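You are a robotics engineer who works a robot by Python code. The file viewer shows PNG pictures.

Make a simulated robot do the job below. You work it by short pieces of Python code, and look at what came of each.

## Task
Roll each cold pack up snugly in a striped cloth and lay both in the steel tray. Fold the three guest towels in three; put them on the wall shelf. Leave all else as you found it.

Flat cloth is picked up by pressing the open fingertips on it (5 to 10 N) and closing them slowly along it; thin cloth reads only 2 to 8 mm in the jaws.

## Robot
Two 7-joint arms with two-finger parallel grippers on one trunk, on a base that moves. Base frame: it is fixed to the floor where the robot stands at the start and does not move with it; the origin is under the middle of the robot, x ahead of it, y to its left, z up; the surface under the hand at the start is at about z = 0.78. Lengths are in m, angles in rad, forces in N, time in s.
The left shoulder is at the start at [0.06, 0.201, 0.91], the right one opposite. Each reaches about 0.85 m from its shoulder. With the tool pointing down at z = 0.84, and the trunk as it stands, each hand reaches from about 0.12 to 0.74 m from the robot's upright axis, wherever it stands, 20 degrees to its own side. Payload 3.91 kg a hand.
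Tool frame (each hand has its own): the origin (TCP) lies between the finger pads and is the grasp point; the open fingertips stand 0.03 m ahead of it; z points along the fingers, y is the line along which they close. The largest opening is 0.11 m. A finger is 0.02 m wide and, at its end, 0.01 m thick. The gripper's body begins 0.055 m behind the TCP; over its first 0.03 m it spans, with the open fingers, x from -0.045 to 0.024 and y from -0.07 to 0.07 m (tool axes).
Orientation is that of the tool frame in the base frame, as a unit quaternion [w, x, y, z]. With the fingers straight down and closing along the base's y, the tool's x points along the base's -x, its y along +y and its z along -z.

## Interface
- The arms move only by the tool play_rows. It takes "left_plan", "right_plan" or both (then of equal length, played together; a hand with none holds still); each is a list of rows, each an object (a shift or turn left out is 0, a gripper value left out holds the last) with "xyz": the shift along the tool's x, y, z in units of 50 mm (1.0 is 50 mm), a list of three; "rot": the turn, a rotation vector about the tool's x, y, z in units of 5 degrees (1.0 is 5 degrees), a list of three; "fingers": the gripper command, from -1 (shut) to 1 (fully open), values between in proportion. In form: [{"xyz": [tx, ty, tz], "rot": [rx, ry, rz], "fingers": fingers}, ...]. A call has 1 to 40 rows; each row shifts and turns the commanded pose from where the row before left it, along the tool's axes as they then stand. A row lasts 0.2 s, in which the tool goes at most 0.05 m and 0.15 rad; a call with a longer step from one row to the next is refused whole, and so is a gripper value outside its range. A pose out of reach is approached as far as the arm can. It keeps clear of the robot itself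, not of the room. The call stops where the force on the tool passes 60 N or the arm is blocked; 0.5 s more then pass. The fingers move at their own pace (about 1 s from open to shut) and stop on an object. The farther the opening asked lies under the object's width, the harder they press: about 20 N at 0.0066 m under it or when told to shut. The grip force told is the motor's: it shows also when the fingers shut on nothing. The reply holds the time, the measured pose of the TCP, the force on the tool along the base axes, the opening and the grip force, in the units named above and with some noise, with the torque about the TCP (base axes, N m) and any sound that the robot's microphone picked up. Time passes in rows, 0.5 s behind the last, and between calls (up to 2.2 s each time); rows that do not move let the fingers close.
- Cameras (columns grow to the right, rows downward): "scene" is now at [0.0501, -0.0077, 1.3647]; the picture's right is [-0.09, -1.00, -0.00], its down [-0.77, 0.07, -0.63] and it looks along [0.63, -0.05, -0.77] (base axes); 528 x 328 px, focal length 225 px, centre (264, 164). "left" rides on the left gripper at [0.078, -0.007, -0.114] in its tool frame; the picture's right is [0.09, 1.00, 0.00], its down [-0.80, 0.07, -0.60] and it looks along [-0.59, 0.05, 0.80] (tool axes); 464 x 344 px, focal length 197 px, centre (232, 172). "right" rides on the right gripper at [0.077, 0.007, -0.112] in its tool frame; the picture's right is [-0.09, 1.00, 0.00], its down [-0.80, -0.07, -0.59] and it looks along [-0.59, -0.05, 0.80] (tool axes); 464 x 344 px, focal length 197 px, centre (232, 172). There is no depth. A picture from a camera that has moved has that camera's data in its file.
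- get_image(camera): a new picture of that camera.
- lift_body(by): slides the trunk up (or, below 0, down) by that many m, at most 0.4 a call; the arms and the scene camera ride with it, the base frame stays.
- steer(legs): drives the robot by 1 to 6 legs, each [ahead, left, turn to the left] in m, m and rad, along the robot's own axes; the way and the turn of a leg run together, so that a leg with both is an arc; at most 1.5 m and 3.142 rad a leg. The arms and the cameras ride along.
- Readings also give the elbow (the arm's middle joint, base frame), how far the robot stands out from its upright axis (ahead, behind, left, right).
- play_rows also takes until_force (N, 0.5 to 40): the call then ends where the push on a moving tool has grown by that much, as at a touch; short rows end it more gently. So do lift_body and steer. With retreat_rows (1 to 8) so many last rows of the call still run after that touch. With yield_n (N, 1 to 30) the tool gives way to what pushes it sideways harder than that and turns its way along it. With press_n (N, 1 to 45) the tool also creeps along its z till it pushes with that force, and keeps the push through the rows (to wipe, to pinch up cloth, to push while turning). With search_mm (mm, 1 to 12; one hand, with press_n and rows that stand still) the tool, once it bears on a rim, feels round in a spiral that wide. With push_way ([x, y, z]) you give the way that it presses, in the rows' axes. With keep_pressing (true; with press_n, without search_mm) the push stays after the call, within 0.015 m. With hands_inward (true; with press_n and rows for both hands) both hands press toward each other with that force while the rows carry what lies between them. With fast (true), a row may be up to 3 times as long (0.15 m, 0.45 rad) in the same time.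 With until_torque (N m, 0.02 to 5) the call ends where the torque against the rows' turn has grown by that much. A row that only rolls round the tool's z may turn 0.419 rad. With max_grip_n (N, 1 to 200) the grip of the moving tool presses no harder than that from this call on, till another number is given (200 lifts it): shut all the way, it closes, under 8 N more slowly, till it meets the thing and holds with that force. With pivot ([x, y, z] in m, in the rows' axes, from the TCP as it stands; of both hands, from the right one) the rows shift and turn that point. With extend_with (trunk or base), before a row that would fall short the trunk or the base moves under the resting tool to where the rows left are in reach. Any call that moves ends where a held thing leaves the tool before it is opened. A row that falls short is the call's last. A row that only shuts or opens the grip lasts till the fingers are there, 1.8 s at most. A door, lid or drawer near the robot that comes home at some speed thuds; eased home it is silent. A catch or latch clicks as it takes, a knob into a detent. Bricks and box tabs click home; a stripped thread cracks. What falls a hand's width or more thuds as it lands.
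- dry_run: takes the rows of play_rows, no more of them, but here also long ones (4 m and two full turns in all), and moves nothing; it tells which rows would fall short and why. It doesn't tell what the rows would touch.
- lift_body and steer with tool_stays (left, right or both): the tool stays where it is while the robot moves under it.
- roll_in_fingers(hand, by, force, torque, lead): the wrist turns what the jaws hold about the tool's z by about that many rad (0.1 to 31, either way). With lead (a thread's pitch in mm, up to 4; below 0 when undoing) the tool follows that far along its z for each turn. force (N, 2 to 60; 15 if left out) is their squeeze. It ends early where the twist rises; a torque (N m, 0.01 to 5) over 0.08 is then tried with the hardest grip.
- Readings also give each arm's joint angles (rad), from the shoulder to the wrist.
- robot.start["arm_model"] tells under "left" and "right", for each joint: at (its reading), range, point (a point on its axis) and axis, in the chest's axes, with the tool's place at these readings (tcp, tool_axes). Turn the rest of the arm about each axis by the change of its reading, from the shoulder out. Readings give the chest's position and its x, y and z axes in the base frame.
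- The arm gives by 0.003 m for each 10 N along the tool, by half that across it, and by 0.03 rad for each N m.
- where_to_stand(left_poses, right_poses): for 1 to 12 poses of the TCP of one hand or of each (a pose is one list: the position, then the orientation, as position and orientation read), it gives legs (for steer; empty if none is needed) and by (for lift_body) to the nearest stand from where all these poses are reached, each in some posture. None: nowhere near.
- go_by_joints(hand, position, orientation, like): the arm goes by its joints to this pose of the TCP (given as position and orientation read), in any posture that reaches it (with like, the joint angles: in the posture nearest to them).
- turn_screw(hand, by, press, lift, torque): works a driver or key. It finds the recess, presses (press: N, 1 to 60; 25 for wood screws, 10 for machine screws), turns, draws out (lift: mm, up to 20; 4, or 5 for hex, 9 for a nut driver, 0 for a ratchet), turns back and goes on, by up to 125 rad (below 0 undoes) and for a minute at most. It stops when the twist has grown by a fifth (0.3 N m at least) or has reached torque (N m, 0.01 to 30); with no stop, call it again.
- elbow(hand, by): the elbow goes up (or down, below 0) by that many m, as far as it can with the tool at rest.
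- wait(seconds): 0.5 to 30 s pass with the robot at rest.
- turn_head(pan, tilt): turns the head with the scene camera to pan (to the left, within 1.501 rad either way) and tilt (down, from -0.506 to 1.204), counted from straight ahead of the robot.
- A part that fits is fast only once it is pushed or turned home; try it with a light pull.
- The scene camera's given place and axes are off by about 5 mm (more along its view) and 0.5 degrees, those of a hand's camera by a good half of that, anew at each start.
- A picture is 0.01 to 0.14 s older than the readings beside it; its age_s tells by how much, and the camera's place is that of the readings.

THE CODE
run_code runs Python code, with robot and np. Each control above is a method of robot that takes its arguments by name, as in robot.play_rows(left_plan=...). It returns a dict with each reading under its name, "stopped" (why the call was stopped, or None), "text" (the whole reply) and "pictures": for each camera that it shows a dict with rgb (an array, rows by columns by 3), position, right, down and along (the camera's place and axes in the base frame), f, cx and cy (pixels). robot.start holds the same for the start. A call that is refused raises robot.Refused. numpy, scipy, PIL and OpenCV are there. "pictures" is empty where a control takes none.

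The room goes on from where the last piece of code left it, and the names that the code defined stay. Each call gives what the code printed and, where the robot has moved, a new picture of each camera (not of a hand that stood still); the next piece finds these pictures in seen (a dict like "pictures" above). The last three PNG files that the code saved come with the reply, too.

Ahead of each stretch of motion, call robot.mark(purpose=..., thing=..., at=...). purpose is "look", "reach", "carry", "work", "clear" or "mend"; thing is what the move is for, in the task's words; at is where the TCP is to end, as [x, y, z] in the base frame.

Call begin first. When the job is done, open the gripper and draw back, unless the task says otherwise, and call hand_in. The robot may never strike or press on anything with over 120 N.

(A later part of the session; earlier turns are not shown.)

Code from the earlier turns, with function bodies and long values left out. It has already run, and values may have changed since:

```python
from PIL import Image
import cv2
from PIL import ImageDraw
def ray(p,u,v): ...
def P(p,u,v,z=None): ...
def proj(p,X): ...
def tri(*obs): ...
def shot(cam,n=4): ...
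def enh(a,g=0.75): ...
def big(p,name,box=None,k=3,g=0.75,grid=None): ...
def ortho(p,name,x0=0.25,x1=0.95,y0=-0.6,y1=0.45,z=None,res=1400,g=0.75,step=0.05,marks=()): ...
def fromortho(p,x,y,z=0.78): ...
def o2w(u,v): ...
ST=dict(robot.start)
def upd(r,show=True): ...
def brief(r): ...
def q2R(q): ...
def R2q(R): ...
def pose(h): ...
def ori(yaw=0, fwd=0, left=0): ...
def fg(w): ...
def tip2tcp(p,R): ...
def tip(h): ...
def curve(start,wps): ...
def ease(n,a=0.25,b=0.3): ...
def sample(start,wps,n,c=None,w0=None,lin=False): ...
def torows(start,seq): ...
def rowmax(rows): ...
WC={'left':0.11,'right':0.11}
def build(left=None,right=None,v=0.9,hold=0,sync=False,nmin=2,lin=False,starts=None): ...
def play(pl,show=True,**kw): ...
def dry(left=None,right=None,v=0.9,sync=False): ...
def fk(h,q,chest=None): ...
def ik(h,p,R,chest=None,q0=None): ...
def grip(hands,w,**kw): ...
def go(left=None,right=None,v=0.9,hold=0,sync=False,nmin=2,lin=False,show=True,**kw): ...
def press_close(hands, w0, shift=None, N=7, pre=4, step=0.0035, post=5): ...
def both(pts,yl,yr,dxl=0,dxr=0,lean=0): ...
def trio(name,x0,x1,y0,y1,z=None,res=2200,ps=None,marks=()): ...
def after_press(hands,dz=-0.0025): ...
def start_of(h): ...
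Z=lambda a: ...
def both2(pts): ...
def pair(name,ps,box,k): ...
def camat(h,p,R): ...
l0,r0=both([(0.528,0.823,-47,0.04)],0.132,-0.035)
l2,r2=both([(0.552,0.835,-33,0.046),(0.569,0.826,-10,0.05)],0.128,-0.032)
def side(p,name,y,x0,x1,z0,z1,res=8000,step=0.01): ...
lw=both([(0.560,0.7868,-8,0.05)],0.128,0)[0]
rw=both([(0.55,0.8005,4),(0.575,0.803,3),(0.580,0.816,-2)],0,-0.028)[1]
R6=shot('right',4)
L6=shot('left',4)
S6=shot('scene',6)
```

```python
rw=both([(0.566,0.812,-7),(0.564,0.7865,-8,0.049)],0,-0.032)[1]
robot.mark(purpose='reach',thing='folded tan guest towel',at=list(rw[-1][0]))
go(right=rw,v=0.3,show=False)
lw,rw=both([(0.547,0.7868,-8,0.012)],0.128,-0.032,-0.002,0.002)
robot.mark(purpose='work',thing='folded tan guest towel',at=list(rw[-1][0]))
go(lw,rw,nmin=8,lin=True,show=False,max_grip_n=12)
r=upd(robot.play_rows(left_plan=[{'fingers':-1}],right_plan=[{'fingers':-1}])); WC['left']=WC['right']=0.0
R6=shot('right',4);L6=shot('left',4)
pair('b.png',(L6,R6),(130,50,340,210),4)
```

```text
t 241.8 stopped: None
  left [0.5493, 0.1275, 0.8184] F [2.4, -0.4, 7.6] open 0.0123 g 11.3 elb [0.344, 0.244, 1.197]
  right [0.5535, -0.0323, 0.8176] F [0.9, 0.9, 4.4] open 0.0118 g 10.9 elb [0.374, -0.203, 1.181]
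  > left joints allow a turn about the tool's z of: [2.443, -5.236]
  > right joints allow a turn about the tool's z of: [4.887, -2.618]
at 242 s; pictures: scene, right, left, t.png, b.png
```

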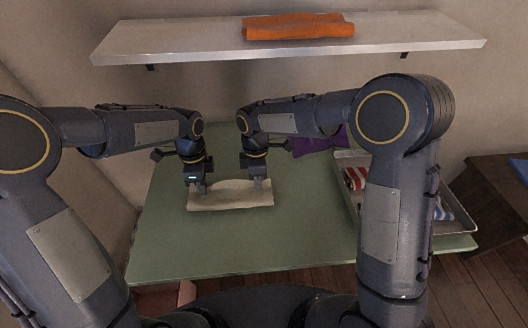

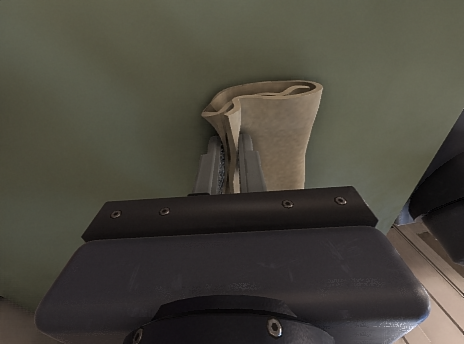

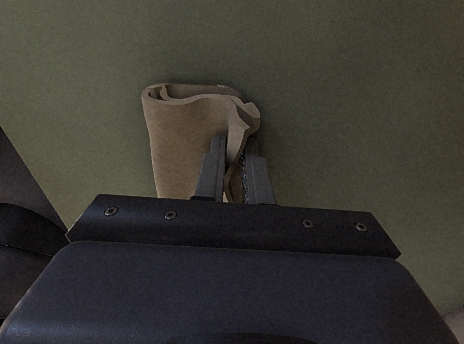

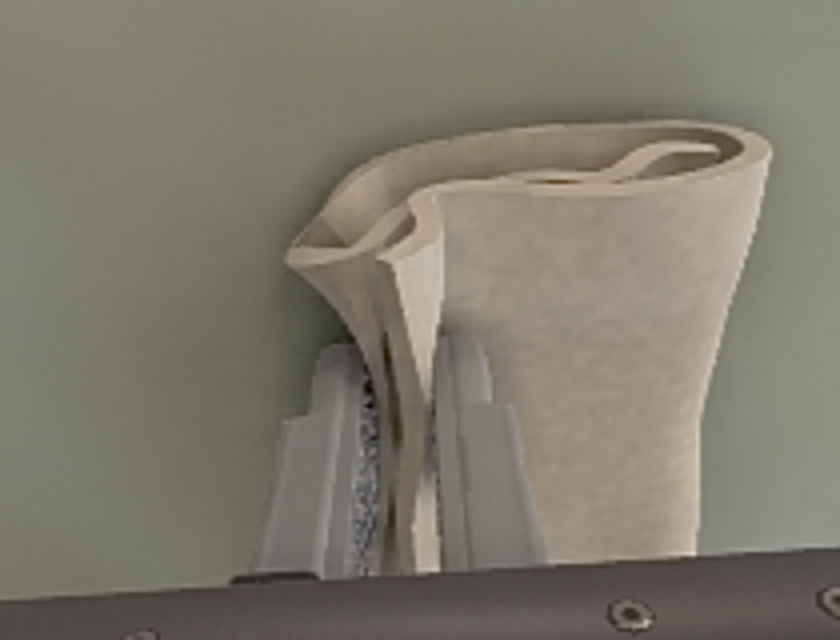

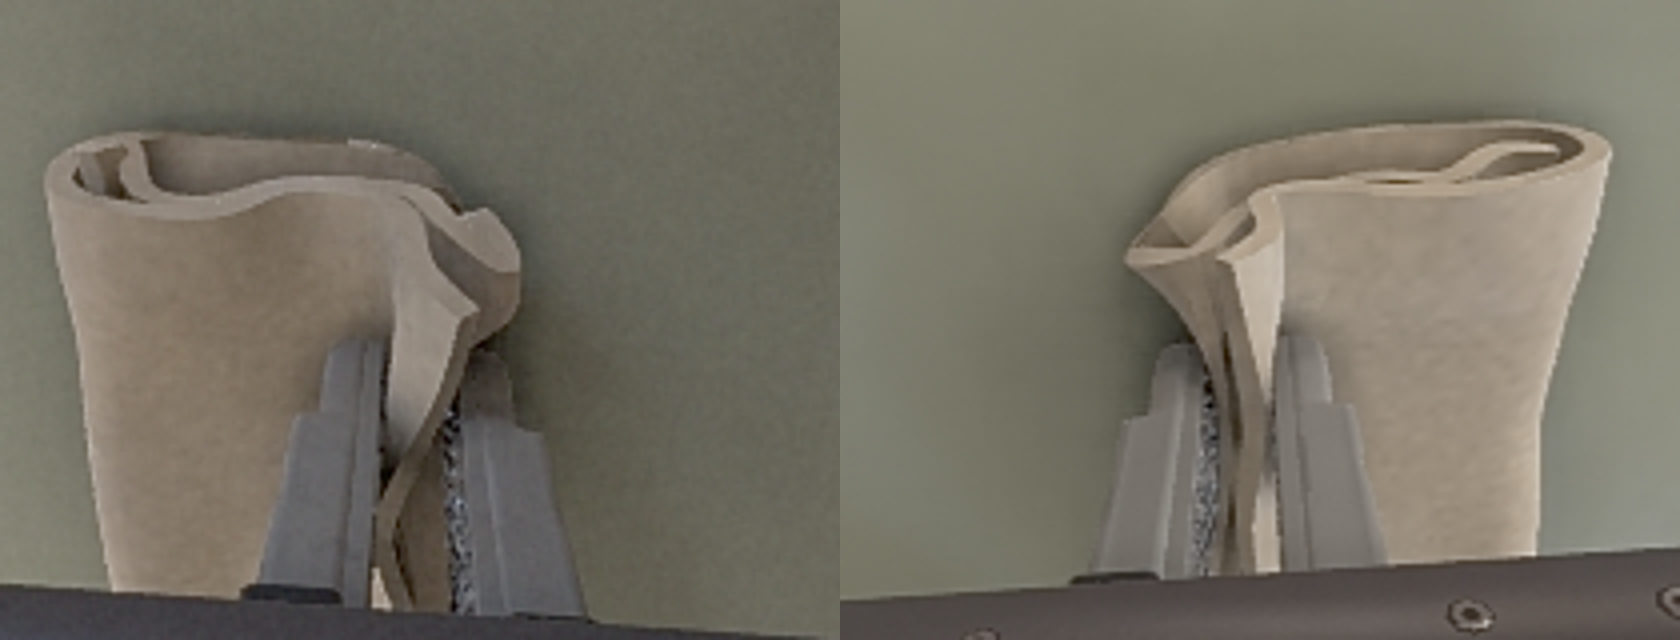

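```python
after_press(['left','right'],-0.0015)
robot.mark(purpose='carry',thing='folded tan guest towel',at=[0.53,0.02,1.0])
a=both([(0.543,0.83,-4)],0.128,-0.032,-0.002,0.002); b=both([(0.537,0.98,12)],0.18,0.02,-0.002,0.002)
go(a[0]+b[0],a[1]+b[1],v=0.7,sync=True,show=False)
robot.mark(purpose='carry',thing='folded tan guest towel',at=[0.53,0.02,1.24])
upd(robot.lift_body(by=0.23)); CMD={'left':None,'right':None}
YL,YR=0.217,0.057
a=both([(0.60,1.245,15)],0.20,0.04,-0.002,0.002); b=both([(0.672,1.238,17),(0.695,1.217,18),(0.725,1.190,19),(0.748,1.174,19),(0.762,1.166,19)],YL,YR,-0.002,0.002)
c=both([(0.779,1.174,23,0.055),(0.772,1.20,25),(0.735,1.225,24)],YL,YR)
dry(a[0]+b[0]+c[0],a[1]+b[1]+c[1],sync=True)
R6=shot('right',2);L6=shot('left',2)
pair('b.png',(L6,R6),(130,40,340,210),4)
```

```text
t 247.6 stopped: None
  left [0.5289, 0.1809, 1.2375] F [0.3, -0.9, 0.8] open 0.0084 g 10.4 elb [0.197, 0.297, 1.46]
  right [0.5325, 0.0201, 1.2385] F [0.2, 0.2, -0.4] open 0.0107 g 11.2 elb [0.281, -0.213, 1.46]
dry 11 every row is in reach
at 248 s; pictures: scene, right, left, t.png, b.png
```

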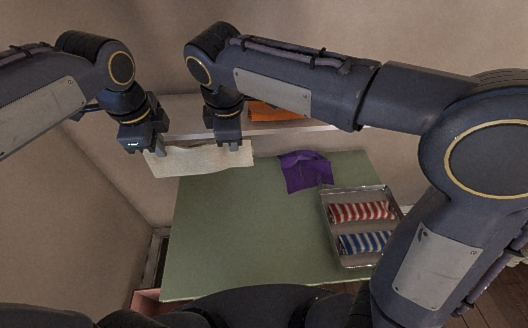

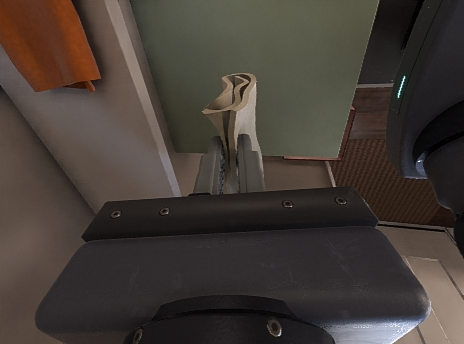

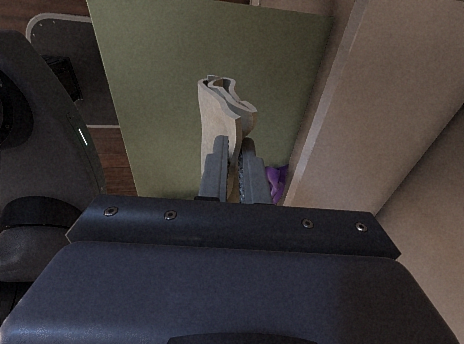

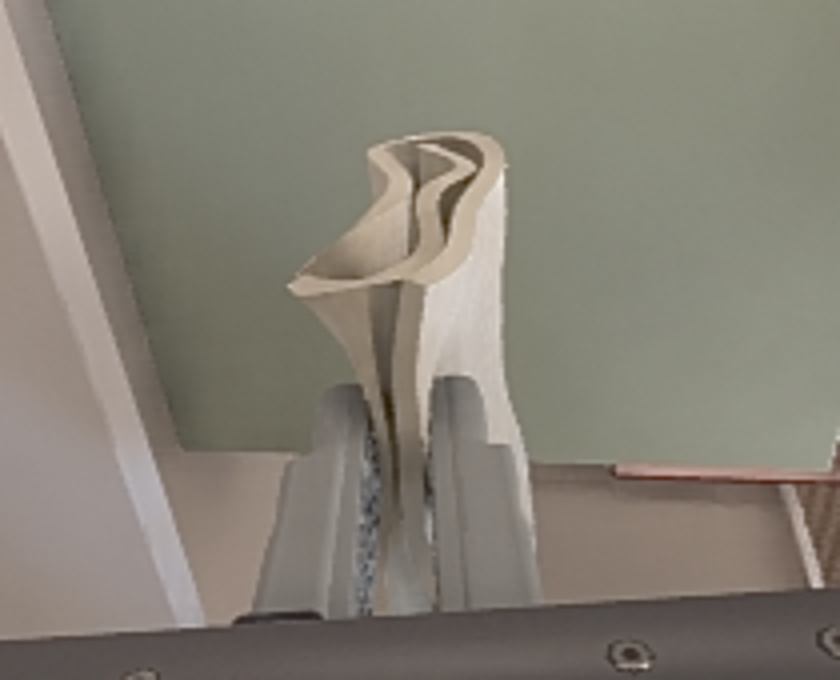

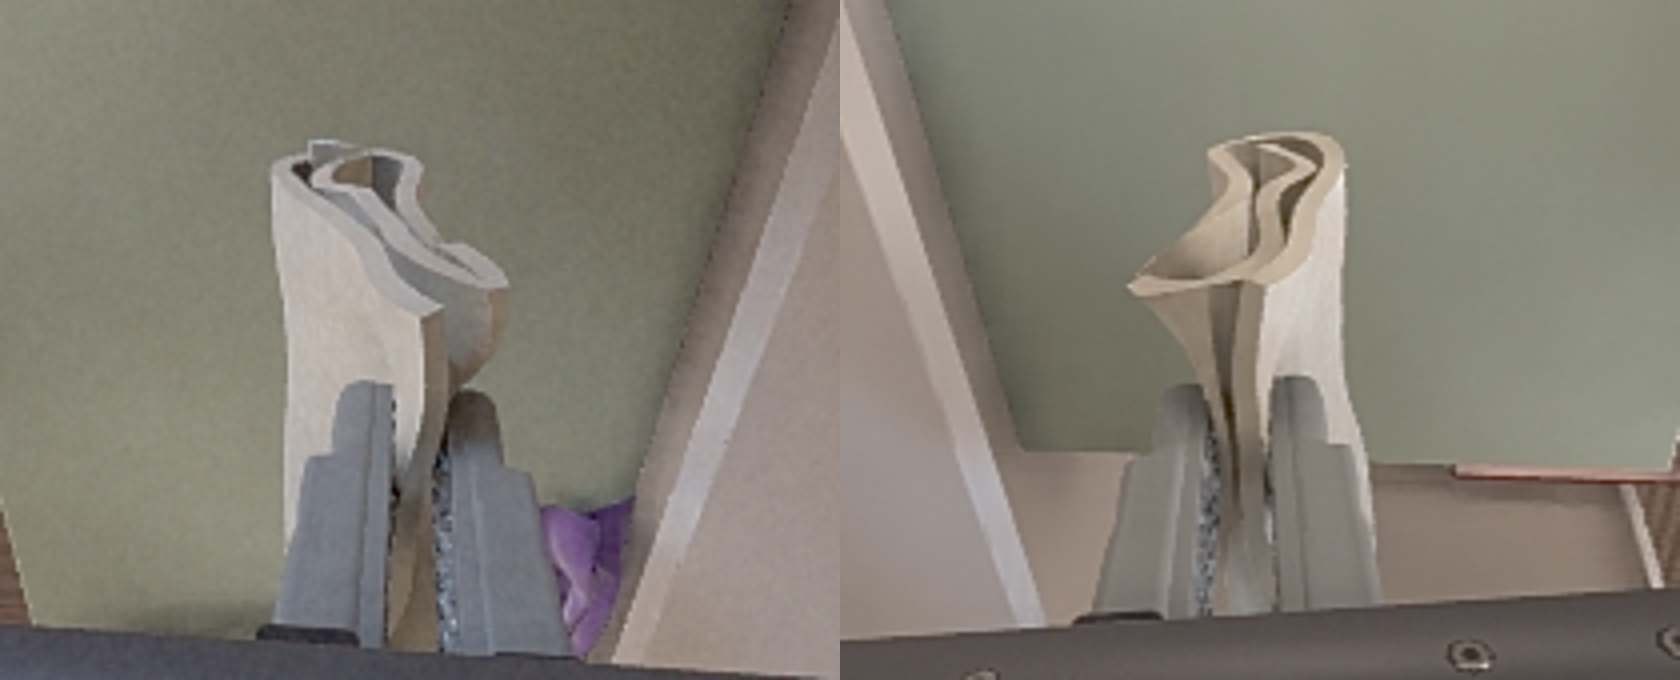

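```python
robot.mark(purpose='carry',thing='folded tan guest towel',at=list(b[1][-1][0]))
go(a[0]+b[0],a[1]+b[1],v=0.45,sync=True)
R4=shot('right',2);L4=shot('left',2)
pair('a.png',(L4,R4),(130,40,340,210),3.5)
robot.mark(purpose='clear',thing='folded tan guest towel',at=list(c[1][-1][0]))
go(c[0][:1],c[1][:1],nmin=4,hold=1,lin=True,show=False,max_grip_n=200)
go(c[0][1:],c[1][1:],v=0.5,sync=True)
R6=shot('right',4);L6=shot('left',4);S8=shot('scene',6)
pair('b.png',(L6,R6),(120,30,350,210),3.5);big(S8,'c.png',(130,70,350,160),6,g=0.6,grid=20)
```

```text
rows 16
t 252.4 stopped: None
  left [0.7501, 0.2164, 1.1961] F [0.2, -0.4, 1.5] open 0.008 g 11.7 elb [0.369, 0.252, 1.408]
  right [0.753, 0.0569, 1.196] F [0.2, 0.0, -0.2] open 0.0106 g 11.0 elb [0.422, -0.11, 1.344]
  > left joints allow a turn about the tool's z of: [1.745, -4.887]
  > right joints allow a turn about the tool's z of: [4.189, -2.094]
rows 4
t 254.9 stopped: None
  left [0.723, 0.217, 1.2521] F [0.2, -0.4, 1.6] open 0.0553 g 0.1 elb [0.326, 0.262, 1.433]
  right [0.7232, 0.0563, 1.2531] F [0.2, -0.6, -0.8] open 0.055 g 0.1 elb [0.387, -0.124, 1.386]
  > left joints allow a turn about the tool's z of: [1.745, -5.061]
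  > right joints allow a turn about the tool's z of: [4.189, -2.094]
at 255 s; pictures: scene, right, left, t.png, b.png, c.png
```

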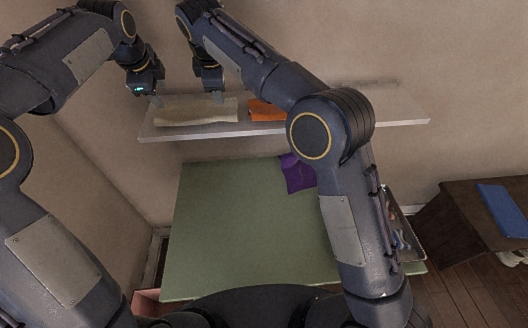

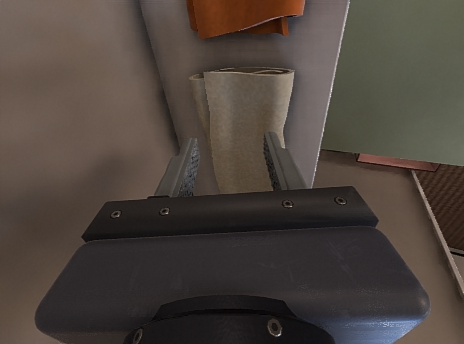

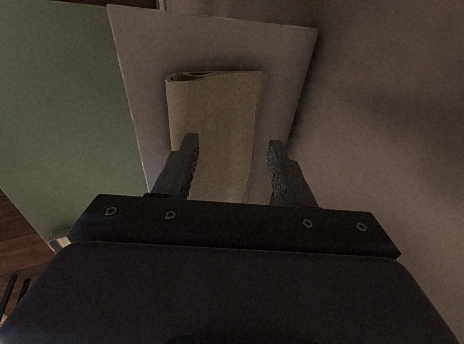

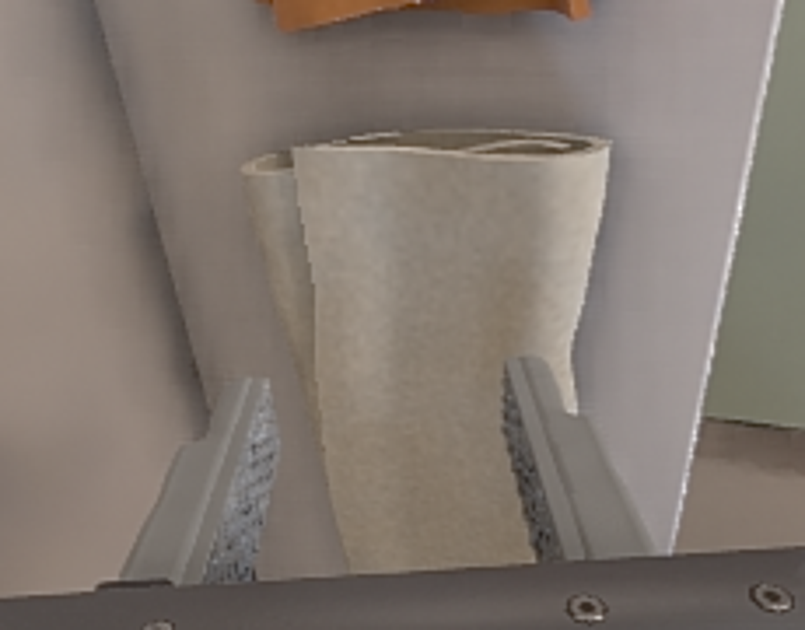

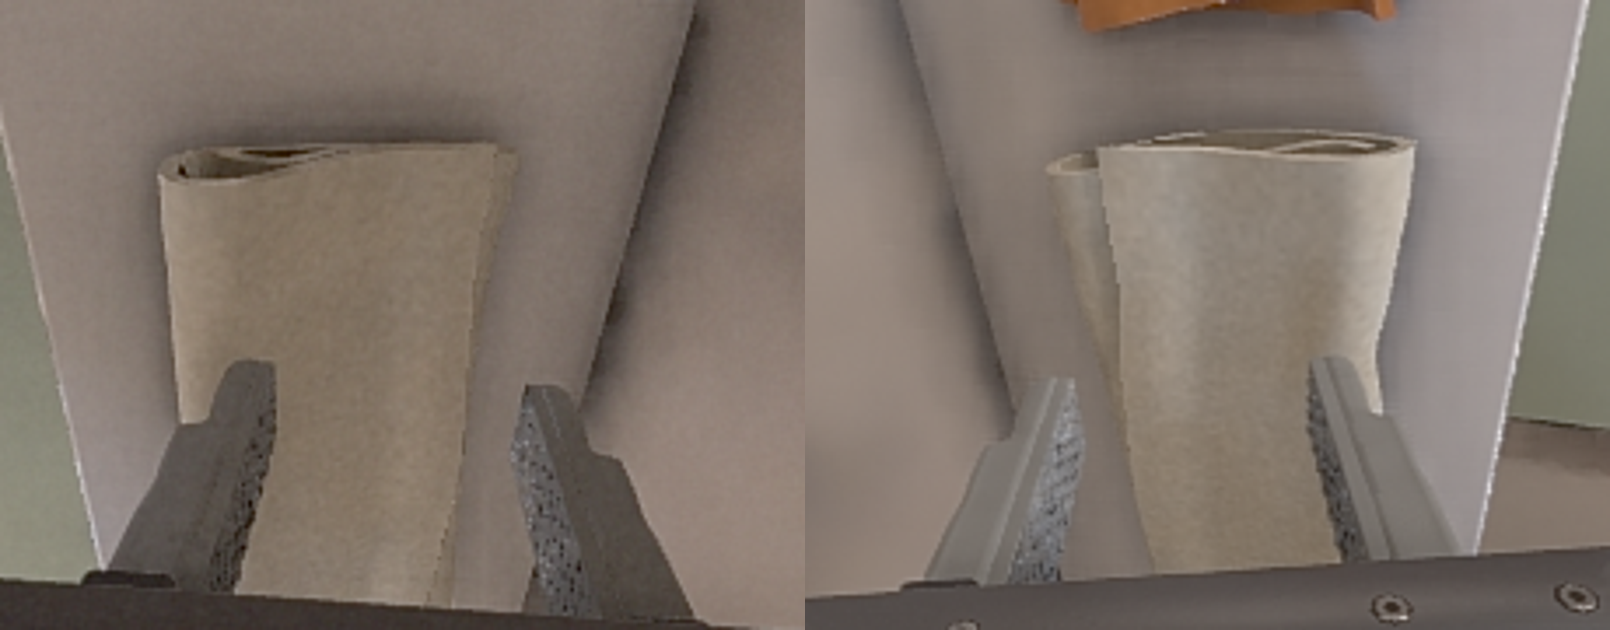

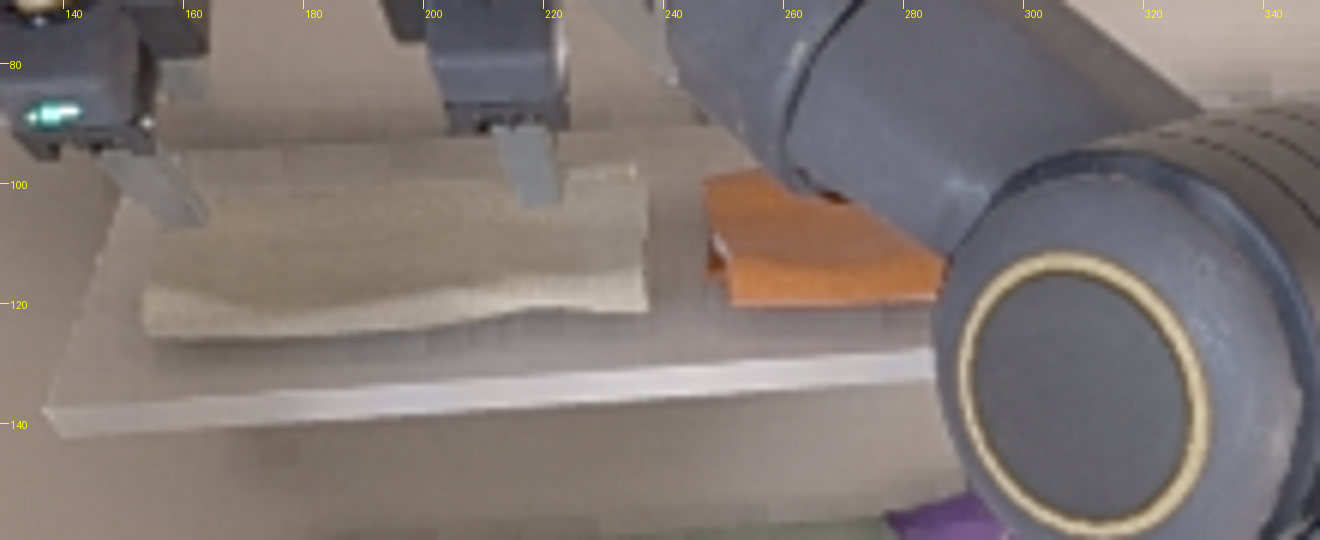

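```python
a=both([(0.62,1.215,18,0.05)],0.20,0.04); b=both([(0.545,1.13,10,0.037)],0.075,-0.09)
robot.mark(purpose='reach',thing='purple guest towel',at=[0.54,-0.35,0.93])
go(a[0]+b[0],a[1]+b[1],sync=True,show=False)
upd(robot.steer(legs=[[0.0,-0.255,0]]),False)
upd(robot.lift_body(by=-0.23)); CMD={'left':None,'right':None}
print(ST['robot x, y, heading'],ST['chest position'])
R6=shot('right',4);L6=shot('left',4);S6=shot('scene',6)
trio('a.png',0.62,0.87,-0.42,-0.10,z=0.784)
```

```text
t 263.3 stopped: None
  left [0.538, -0.1756, 0.9306] F [0.4, 0.0, 1.3] open 0.0372 g 0.0 elb [0.265, 0.003, 1.229]
  right [0.539, -0.3399, 0.9294] F [0.1, -0.3, -0.3] open 0.037 g 0.1 elb [0.264, -0.519, 1.231]
[0.1111, -0.2612, -0.002] [0.1136, -0.262, 0.9104]
at 263 s; pictures: scene, right, left, a.png
```

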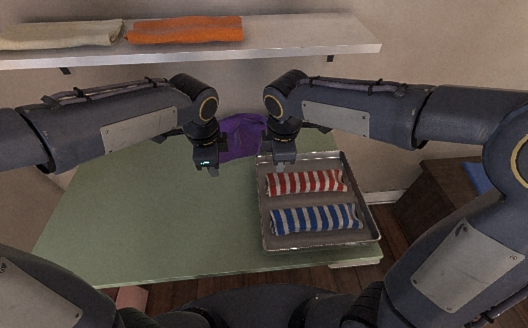

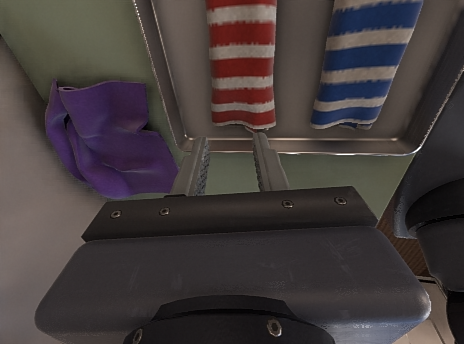

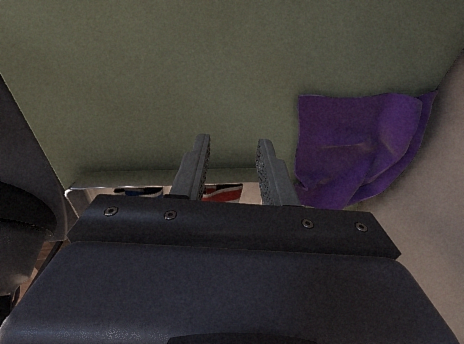

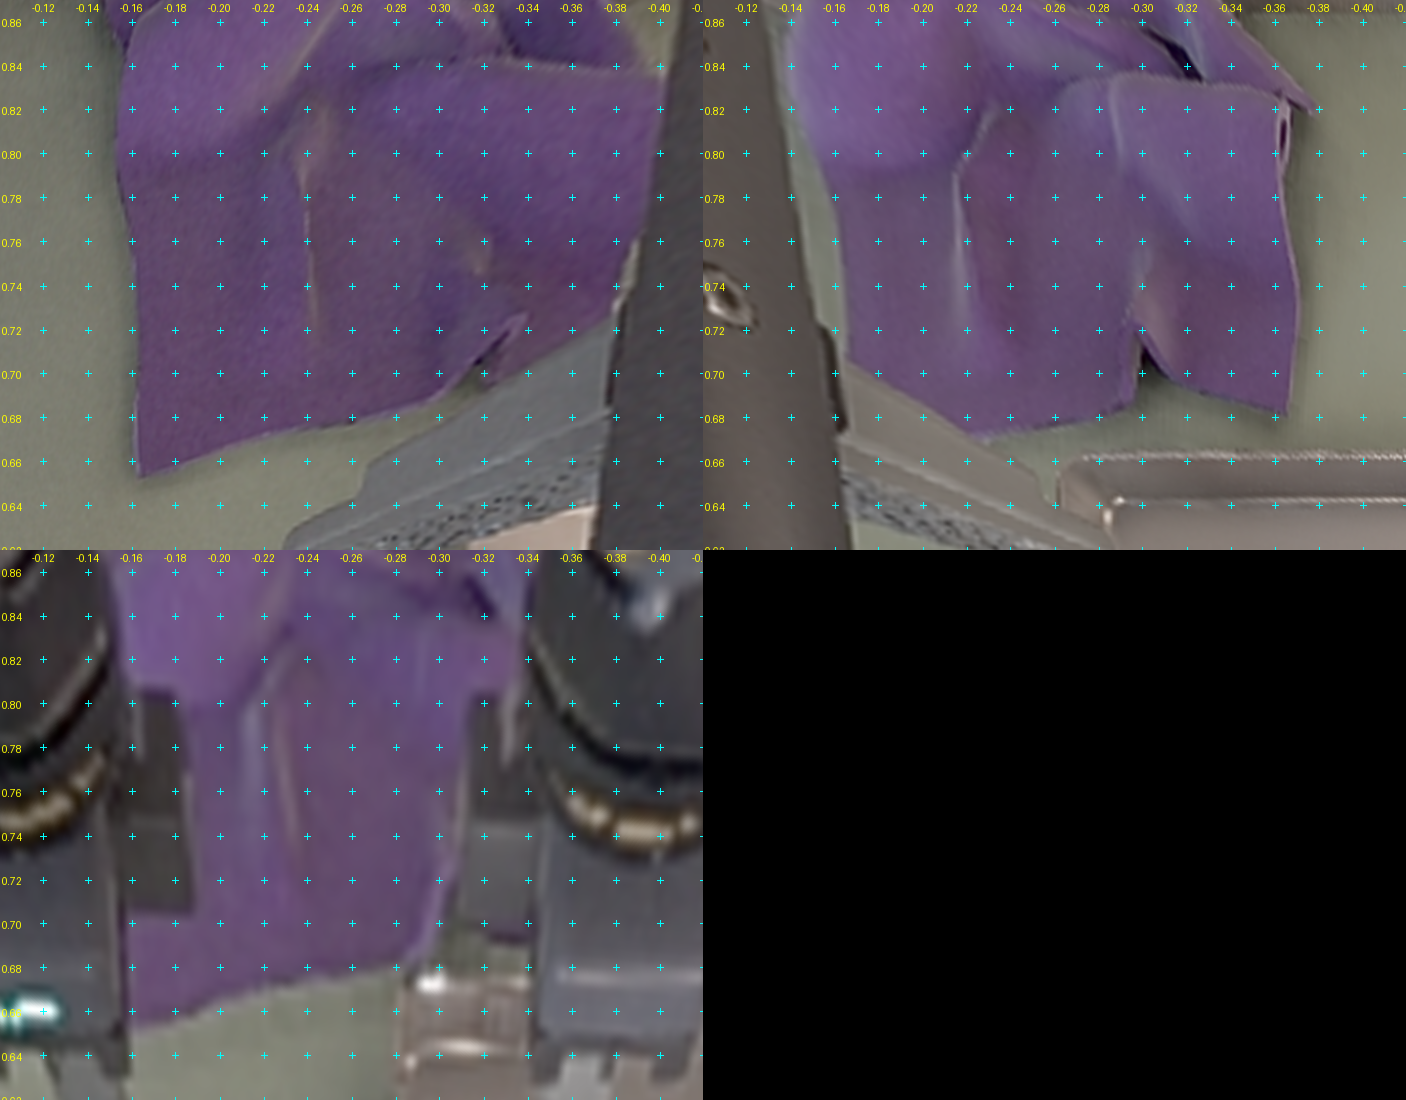

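```python
Rl=ori(-76);Rr=ori(84)
lw=[([0.62,-0.185,0.878],ori(-82,6),0.037),([0.672,-0.191,0.852],ori(-77,2)),([0.690,-0.192,0.828],Rl)]
rw=[([0.63,-0.34,0.882],ori(87,8),0.037),([0.700,-0.341,0.856],ori(84,3)),([0.713,-0.341,0.828],Rr)]
dry(lw,rw,sync=True)
robot.mark(purpose='reach',thing='purple guest towel',at=list(rw[-1][0]))
go(lw,rw,sync=True,v=0.8)
R6=shot('right',4);L6=shot('left',4);S6=shot('scene',6)
trio('a.png',0.62,0.84,-0.42,-0.10,z=0.784,marks=[tip('left'),tip('right')])
```

```text
dry 7 every row is in reach
rows 7
t 265.2 stopped: None
  left [0.6906, -0.193, 0.827] F [0.4, -0.1, 1.0] open 0.0372 g 0.1 elb [0.422, -0.067, 1.138]
  right [0.7132, -0.3415, 0.8278] F [-0.1, -0.6, 0.1] open 0.037 g 0.0 elb [0.433, -0.454, 1.125]
  > left joints allow a turn about the tool's z of: [2.269, -4.538]
  > right joints allow a turn about the tool's z of: [4.538, -2.094]
at 265 s; pictures: scene, right, left, a.png
```

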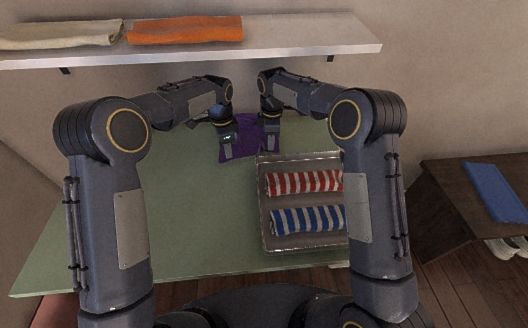

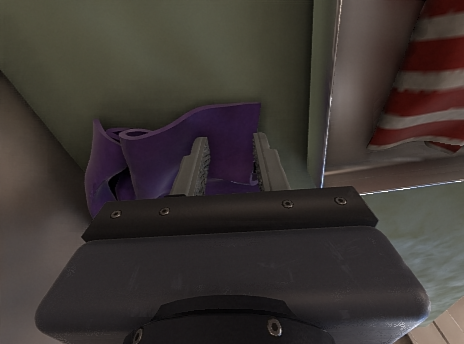

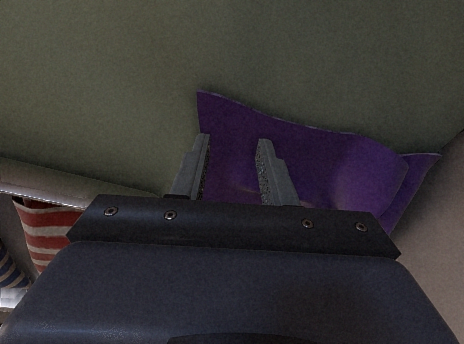

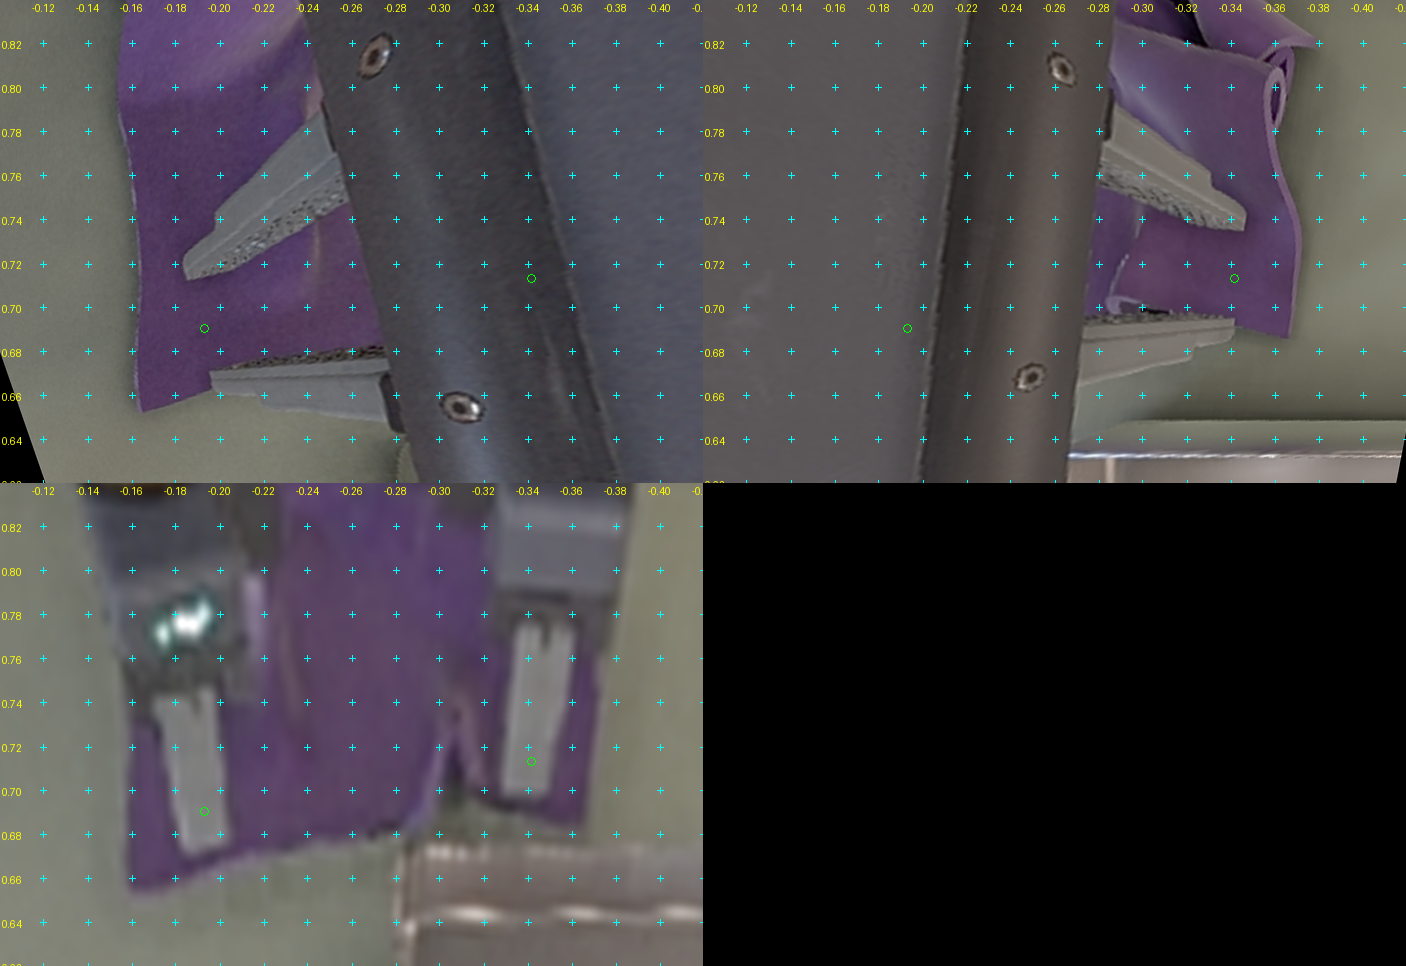

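```python
robot.mark(purpose='reach',thing='purple guest towel',at=[0.716,-0.342,0.814])
go([([0.690,-0.193,0.8145],Rl)],[([0.7165,-0.342,0.8145],Rr)],v=0.25,show=False)
robot.mark(purpose='work',thing='purple guest towel',at=[0.716,-0.342,0.813])
press_close(['left','right'],0.037,None,pre=3,post=4)
after_press(['left','right'])
R6=shot('right',2);L6=shot('left',2)
pair('b.png',(L6,R6),(140,60,330,210),4)
YL,YR=-0.035,-0.215
def wp(x,y,z,yaw,f): R=ori(yaw,f); return (tip2tcp([x,y,z],R),R)
lw=[wp(0.688,-0.186,0.815,-79,3),wp(0.675,-0.115,0.838,-85,7),wp(0.60,-0.045,0.875,-90,10),wp(0.49,YL,0.99,-90,13),wp(0.395,YL,1.10,-90,13)]
rw=[wp(0.712,-0.342,0.815,86,3),wp(0.690,-0.284,0.838,88,7),wp(0.602,-0.222,0.875,90,10),wp(0.49,YR,0.99,90,13),wp(0.395,YR,1.10,90,13)]
dry(lw,rw,sync=True)
```

```text
rows 16
t 274.3 stopped: None
  left [0.6901, -0.1925, 0.8145] F [-0.1, 0.2, 7.3] open 0.0048 g 20.3 elb [0.426, -0.067, 1.134]
  right [0.717, -0.3414, 0.8135] F [-0.3, -0.6, 5.9] open 0.006 g 7.6 elb [0.44, -0.451, 1.117]
  > left joints allow a turn about the tool's z of: [2.443, -4.538]
  > right joints allow a turn about the tool's z of: [4.538, -2.094]
dry 17 every row is in reach
at 274 s; pictures: scene, right, left, t.png, b.png
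```

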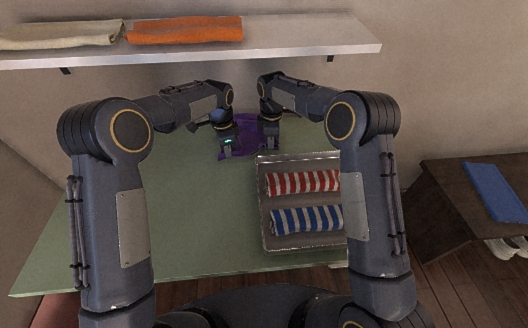

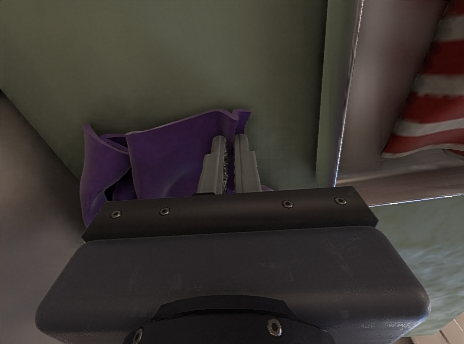

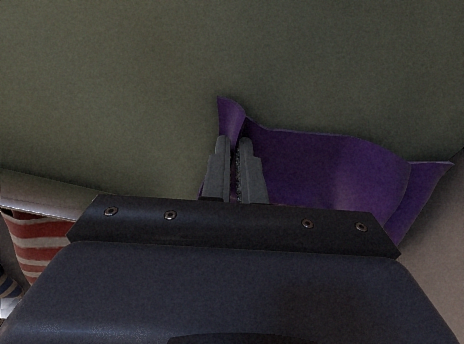

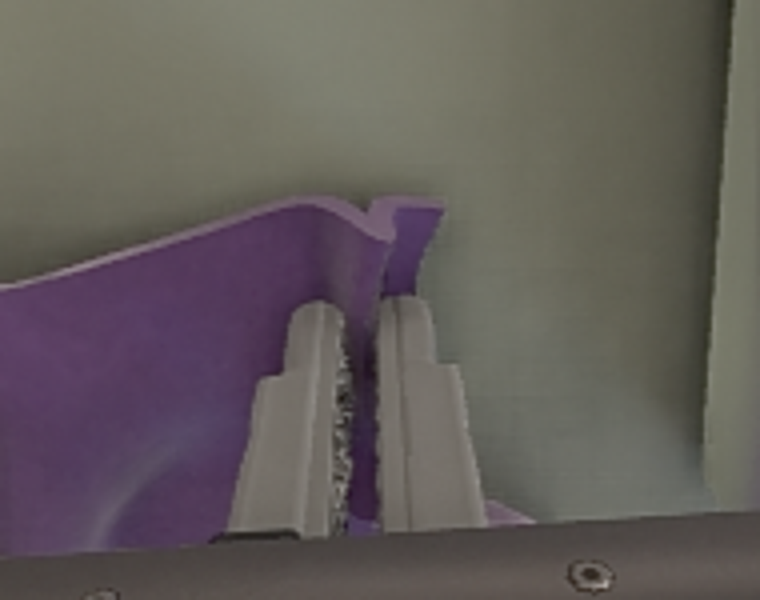

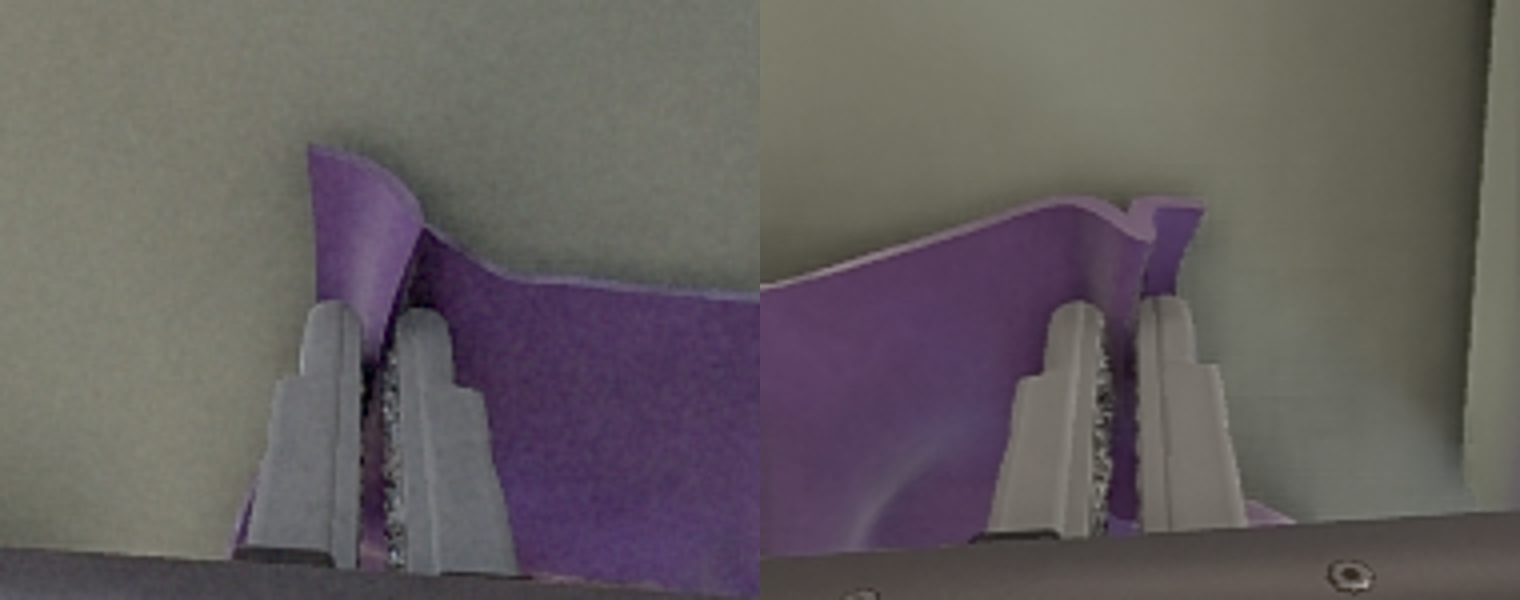

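```python
lw=[wp(0.688,-0.184,0.812,-79,3),wp(0.675,-0.085,0.828,-85,7),wp(0.60,-0.030,0.872,-90,10),wp(0.49,YL,0.99,-90,13),wp(0.395,YL,1.10,-90,13)]
rw=[wp(0.712,-0.340,0.812,86,3),wp(0.688,-0.255,0.828,88,7),wp(0.602,-0.207,0.872,90,10),wp(0.49,YR,0.99,90,13),wp(0.395,YR,1.10,90,13)]
robot.mark(purpose='work',thing='purple guest towel',at=list(rw[-1][0]))
go(lw,rw,sync=True,v=0.7)
R6=shot('right',4);L6=shot('left',4);S6=shot('scene',6)
big(S6,'a.png',(40,60,330,300),4,g=0.6,grid=20)
pair('b.png',(L6,R6),(150,30,320,210),4)
```

```text
rows 23
t 279.5 stopped: None
  left [0.3886, -0.0334, 1.1303] F [0.1, -0.8, 1.1] open 0.0047 g 19.5 elb [0.078, 0.075, 1.205]
  right [0.3876, -0.2139, 1.128] F [0.1, 0.1, -0.4] open 0.0046 g 20.0 elb [0.221, -0.49, 1.244]
  > left joints allow a turn about the tool's z of: [1.92, -4.887]
  > right joints allow a turn about the tool's z of: [3.665, -2.618]
at 281 s; pictures: scene, right, left, a.png, t.png, b.png
```

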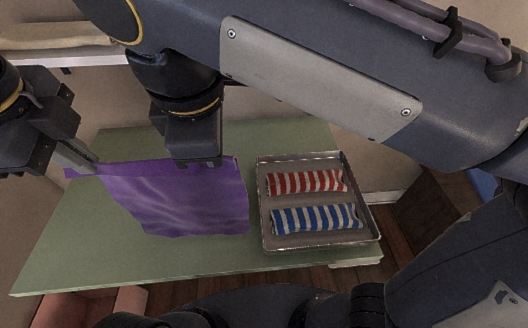

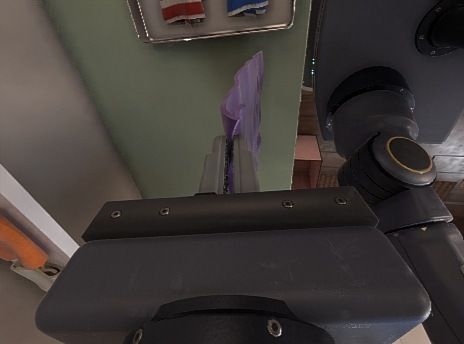

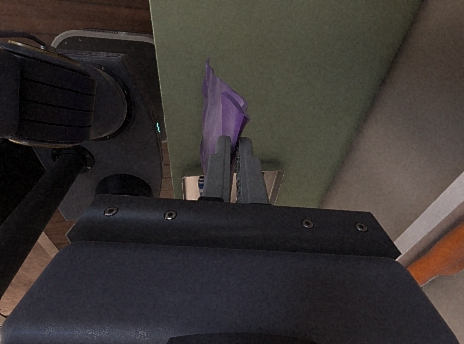

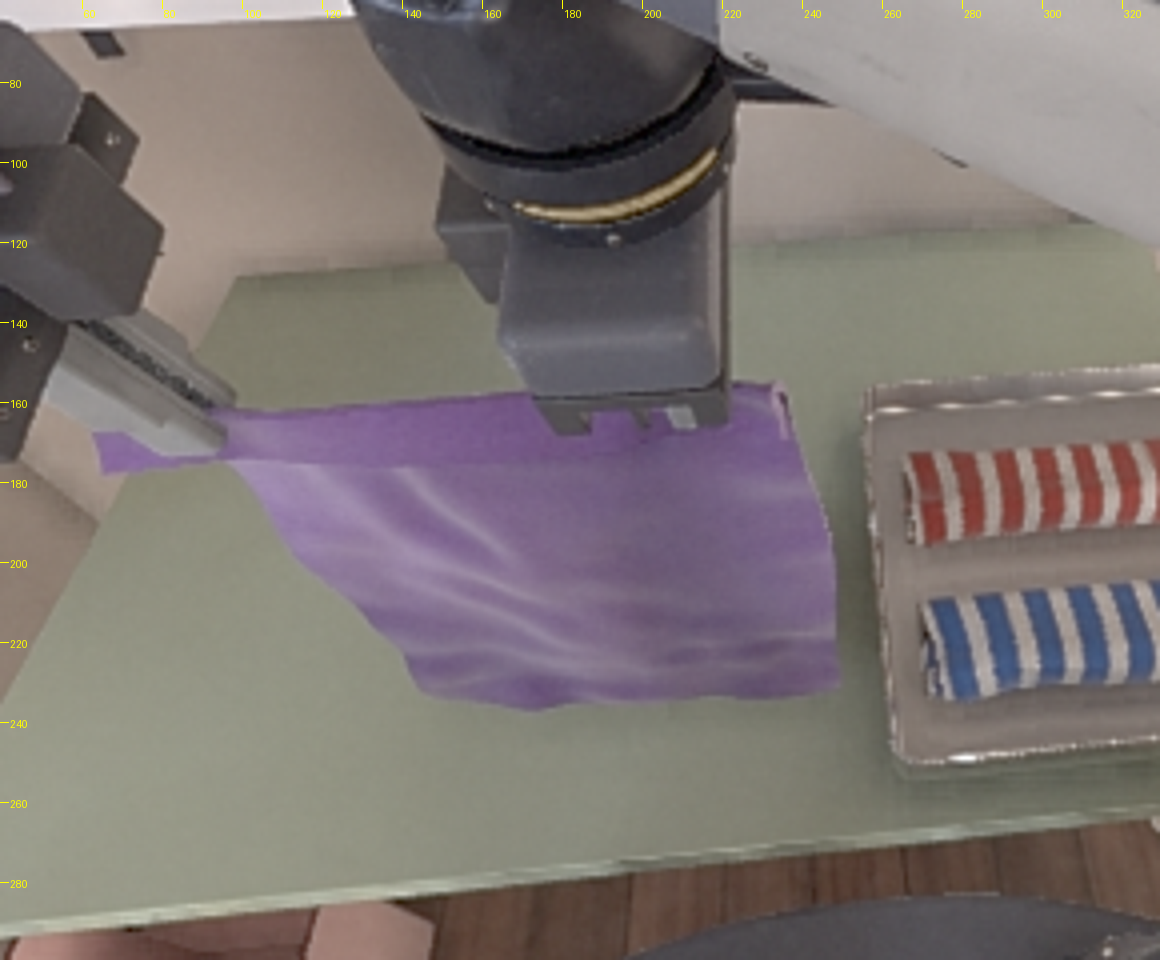

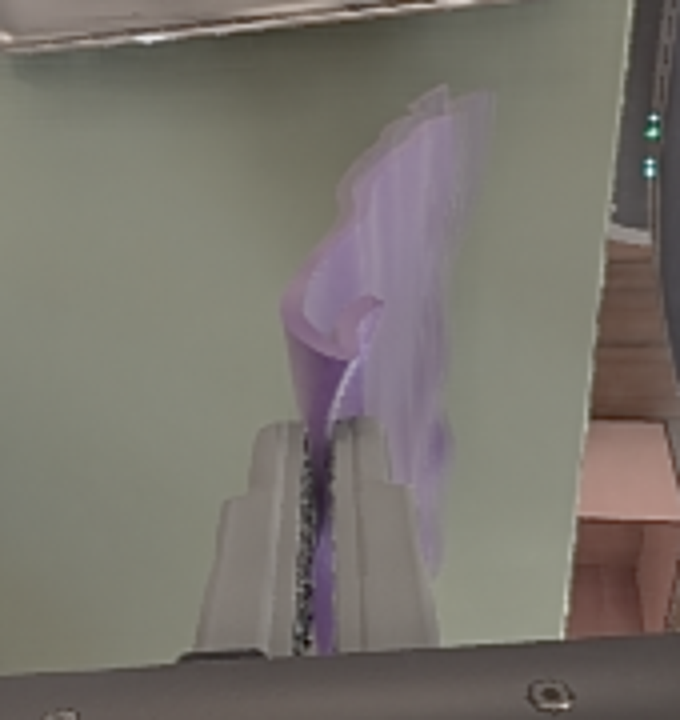

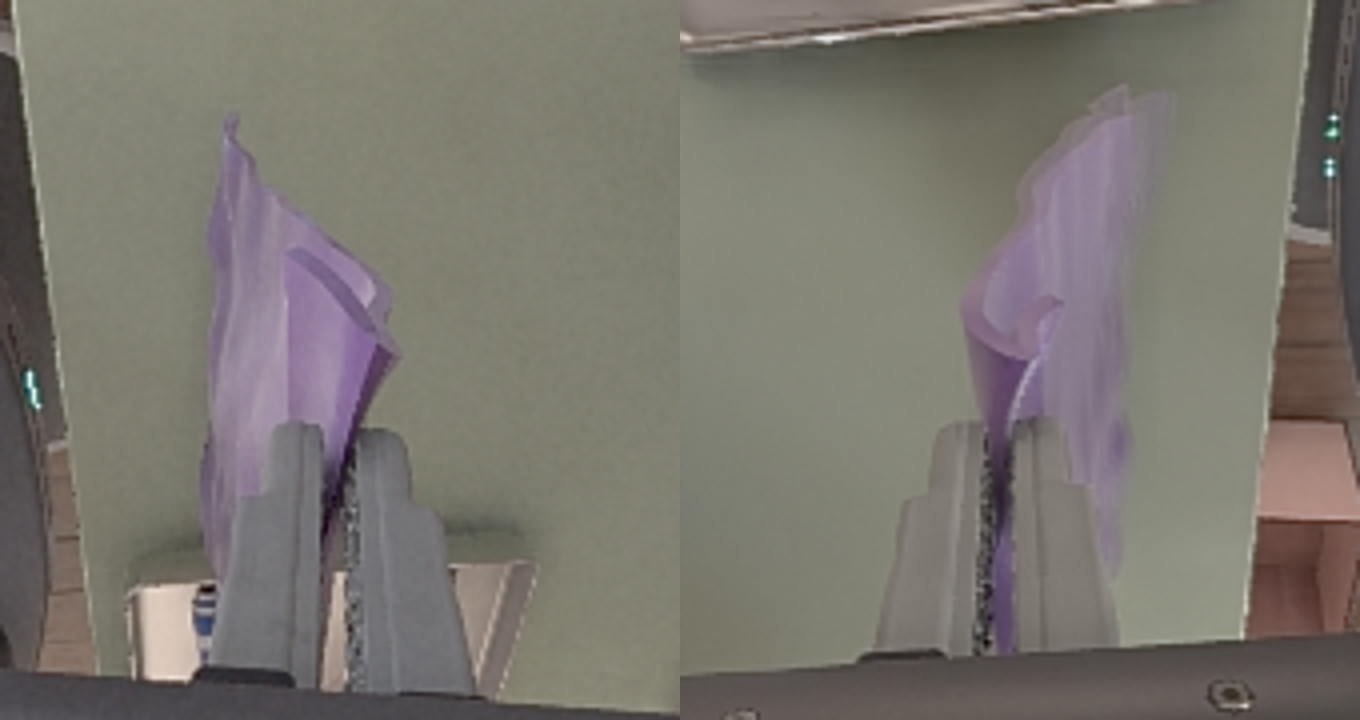

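```python
R6=shot('right',4);L6=shot('left',4);S6=shot('scene',4)
big(R6,'a.png',(200,35,290,200),7,g=0.5,grid=10);big(L6,'b.png',(180,45,270,200),7,g=0.5,grid=10)
print(tri((S6,145,232),(L6,208,58)),tri((S6,249.5,231),(R6,262,51)))
```

```text
(array([ 0.40545453, -0.00276504,  0.84179272]), [array([ 0.9, -1.4]), array([-1.8, -1.2])]) (array([ 0.40199678, -0.24922135,  0.79714504]), [array([-0.7, -0.1]), array([ 0.2, -1.2])])
at 281 s; pictures: a.png, b.png
```

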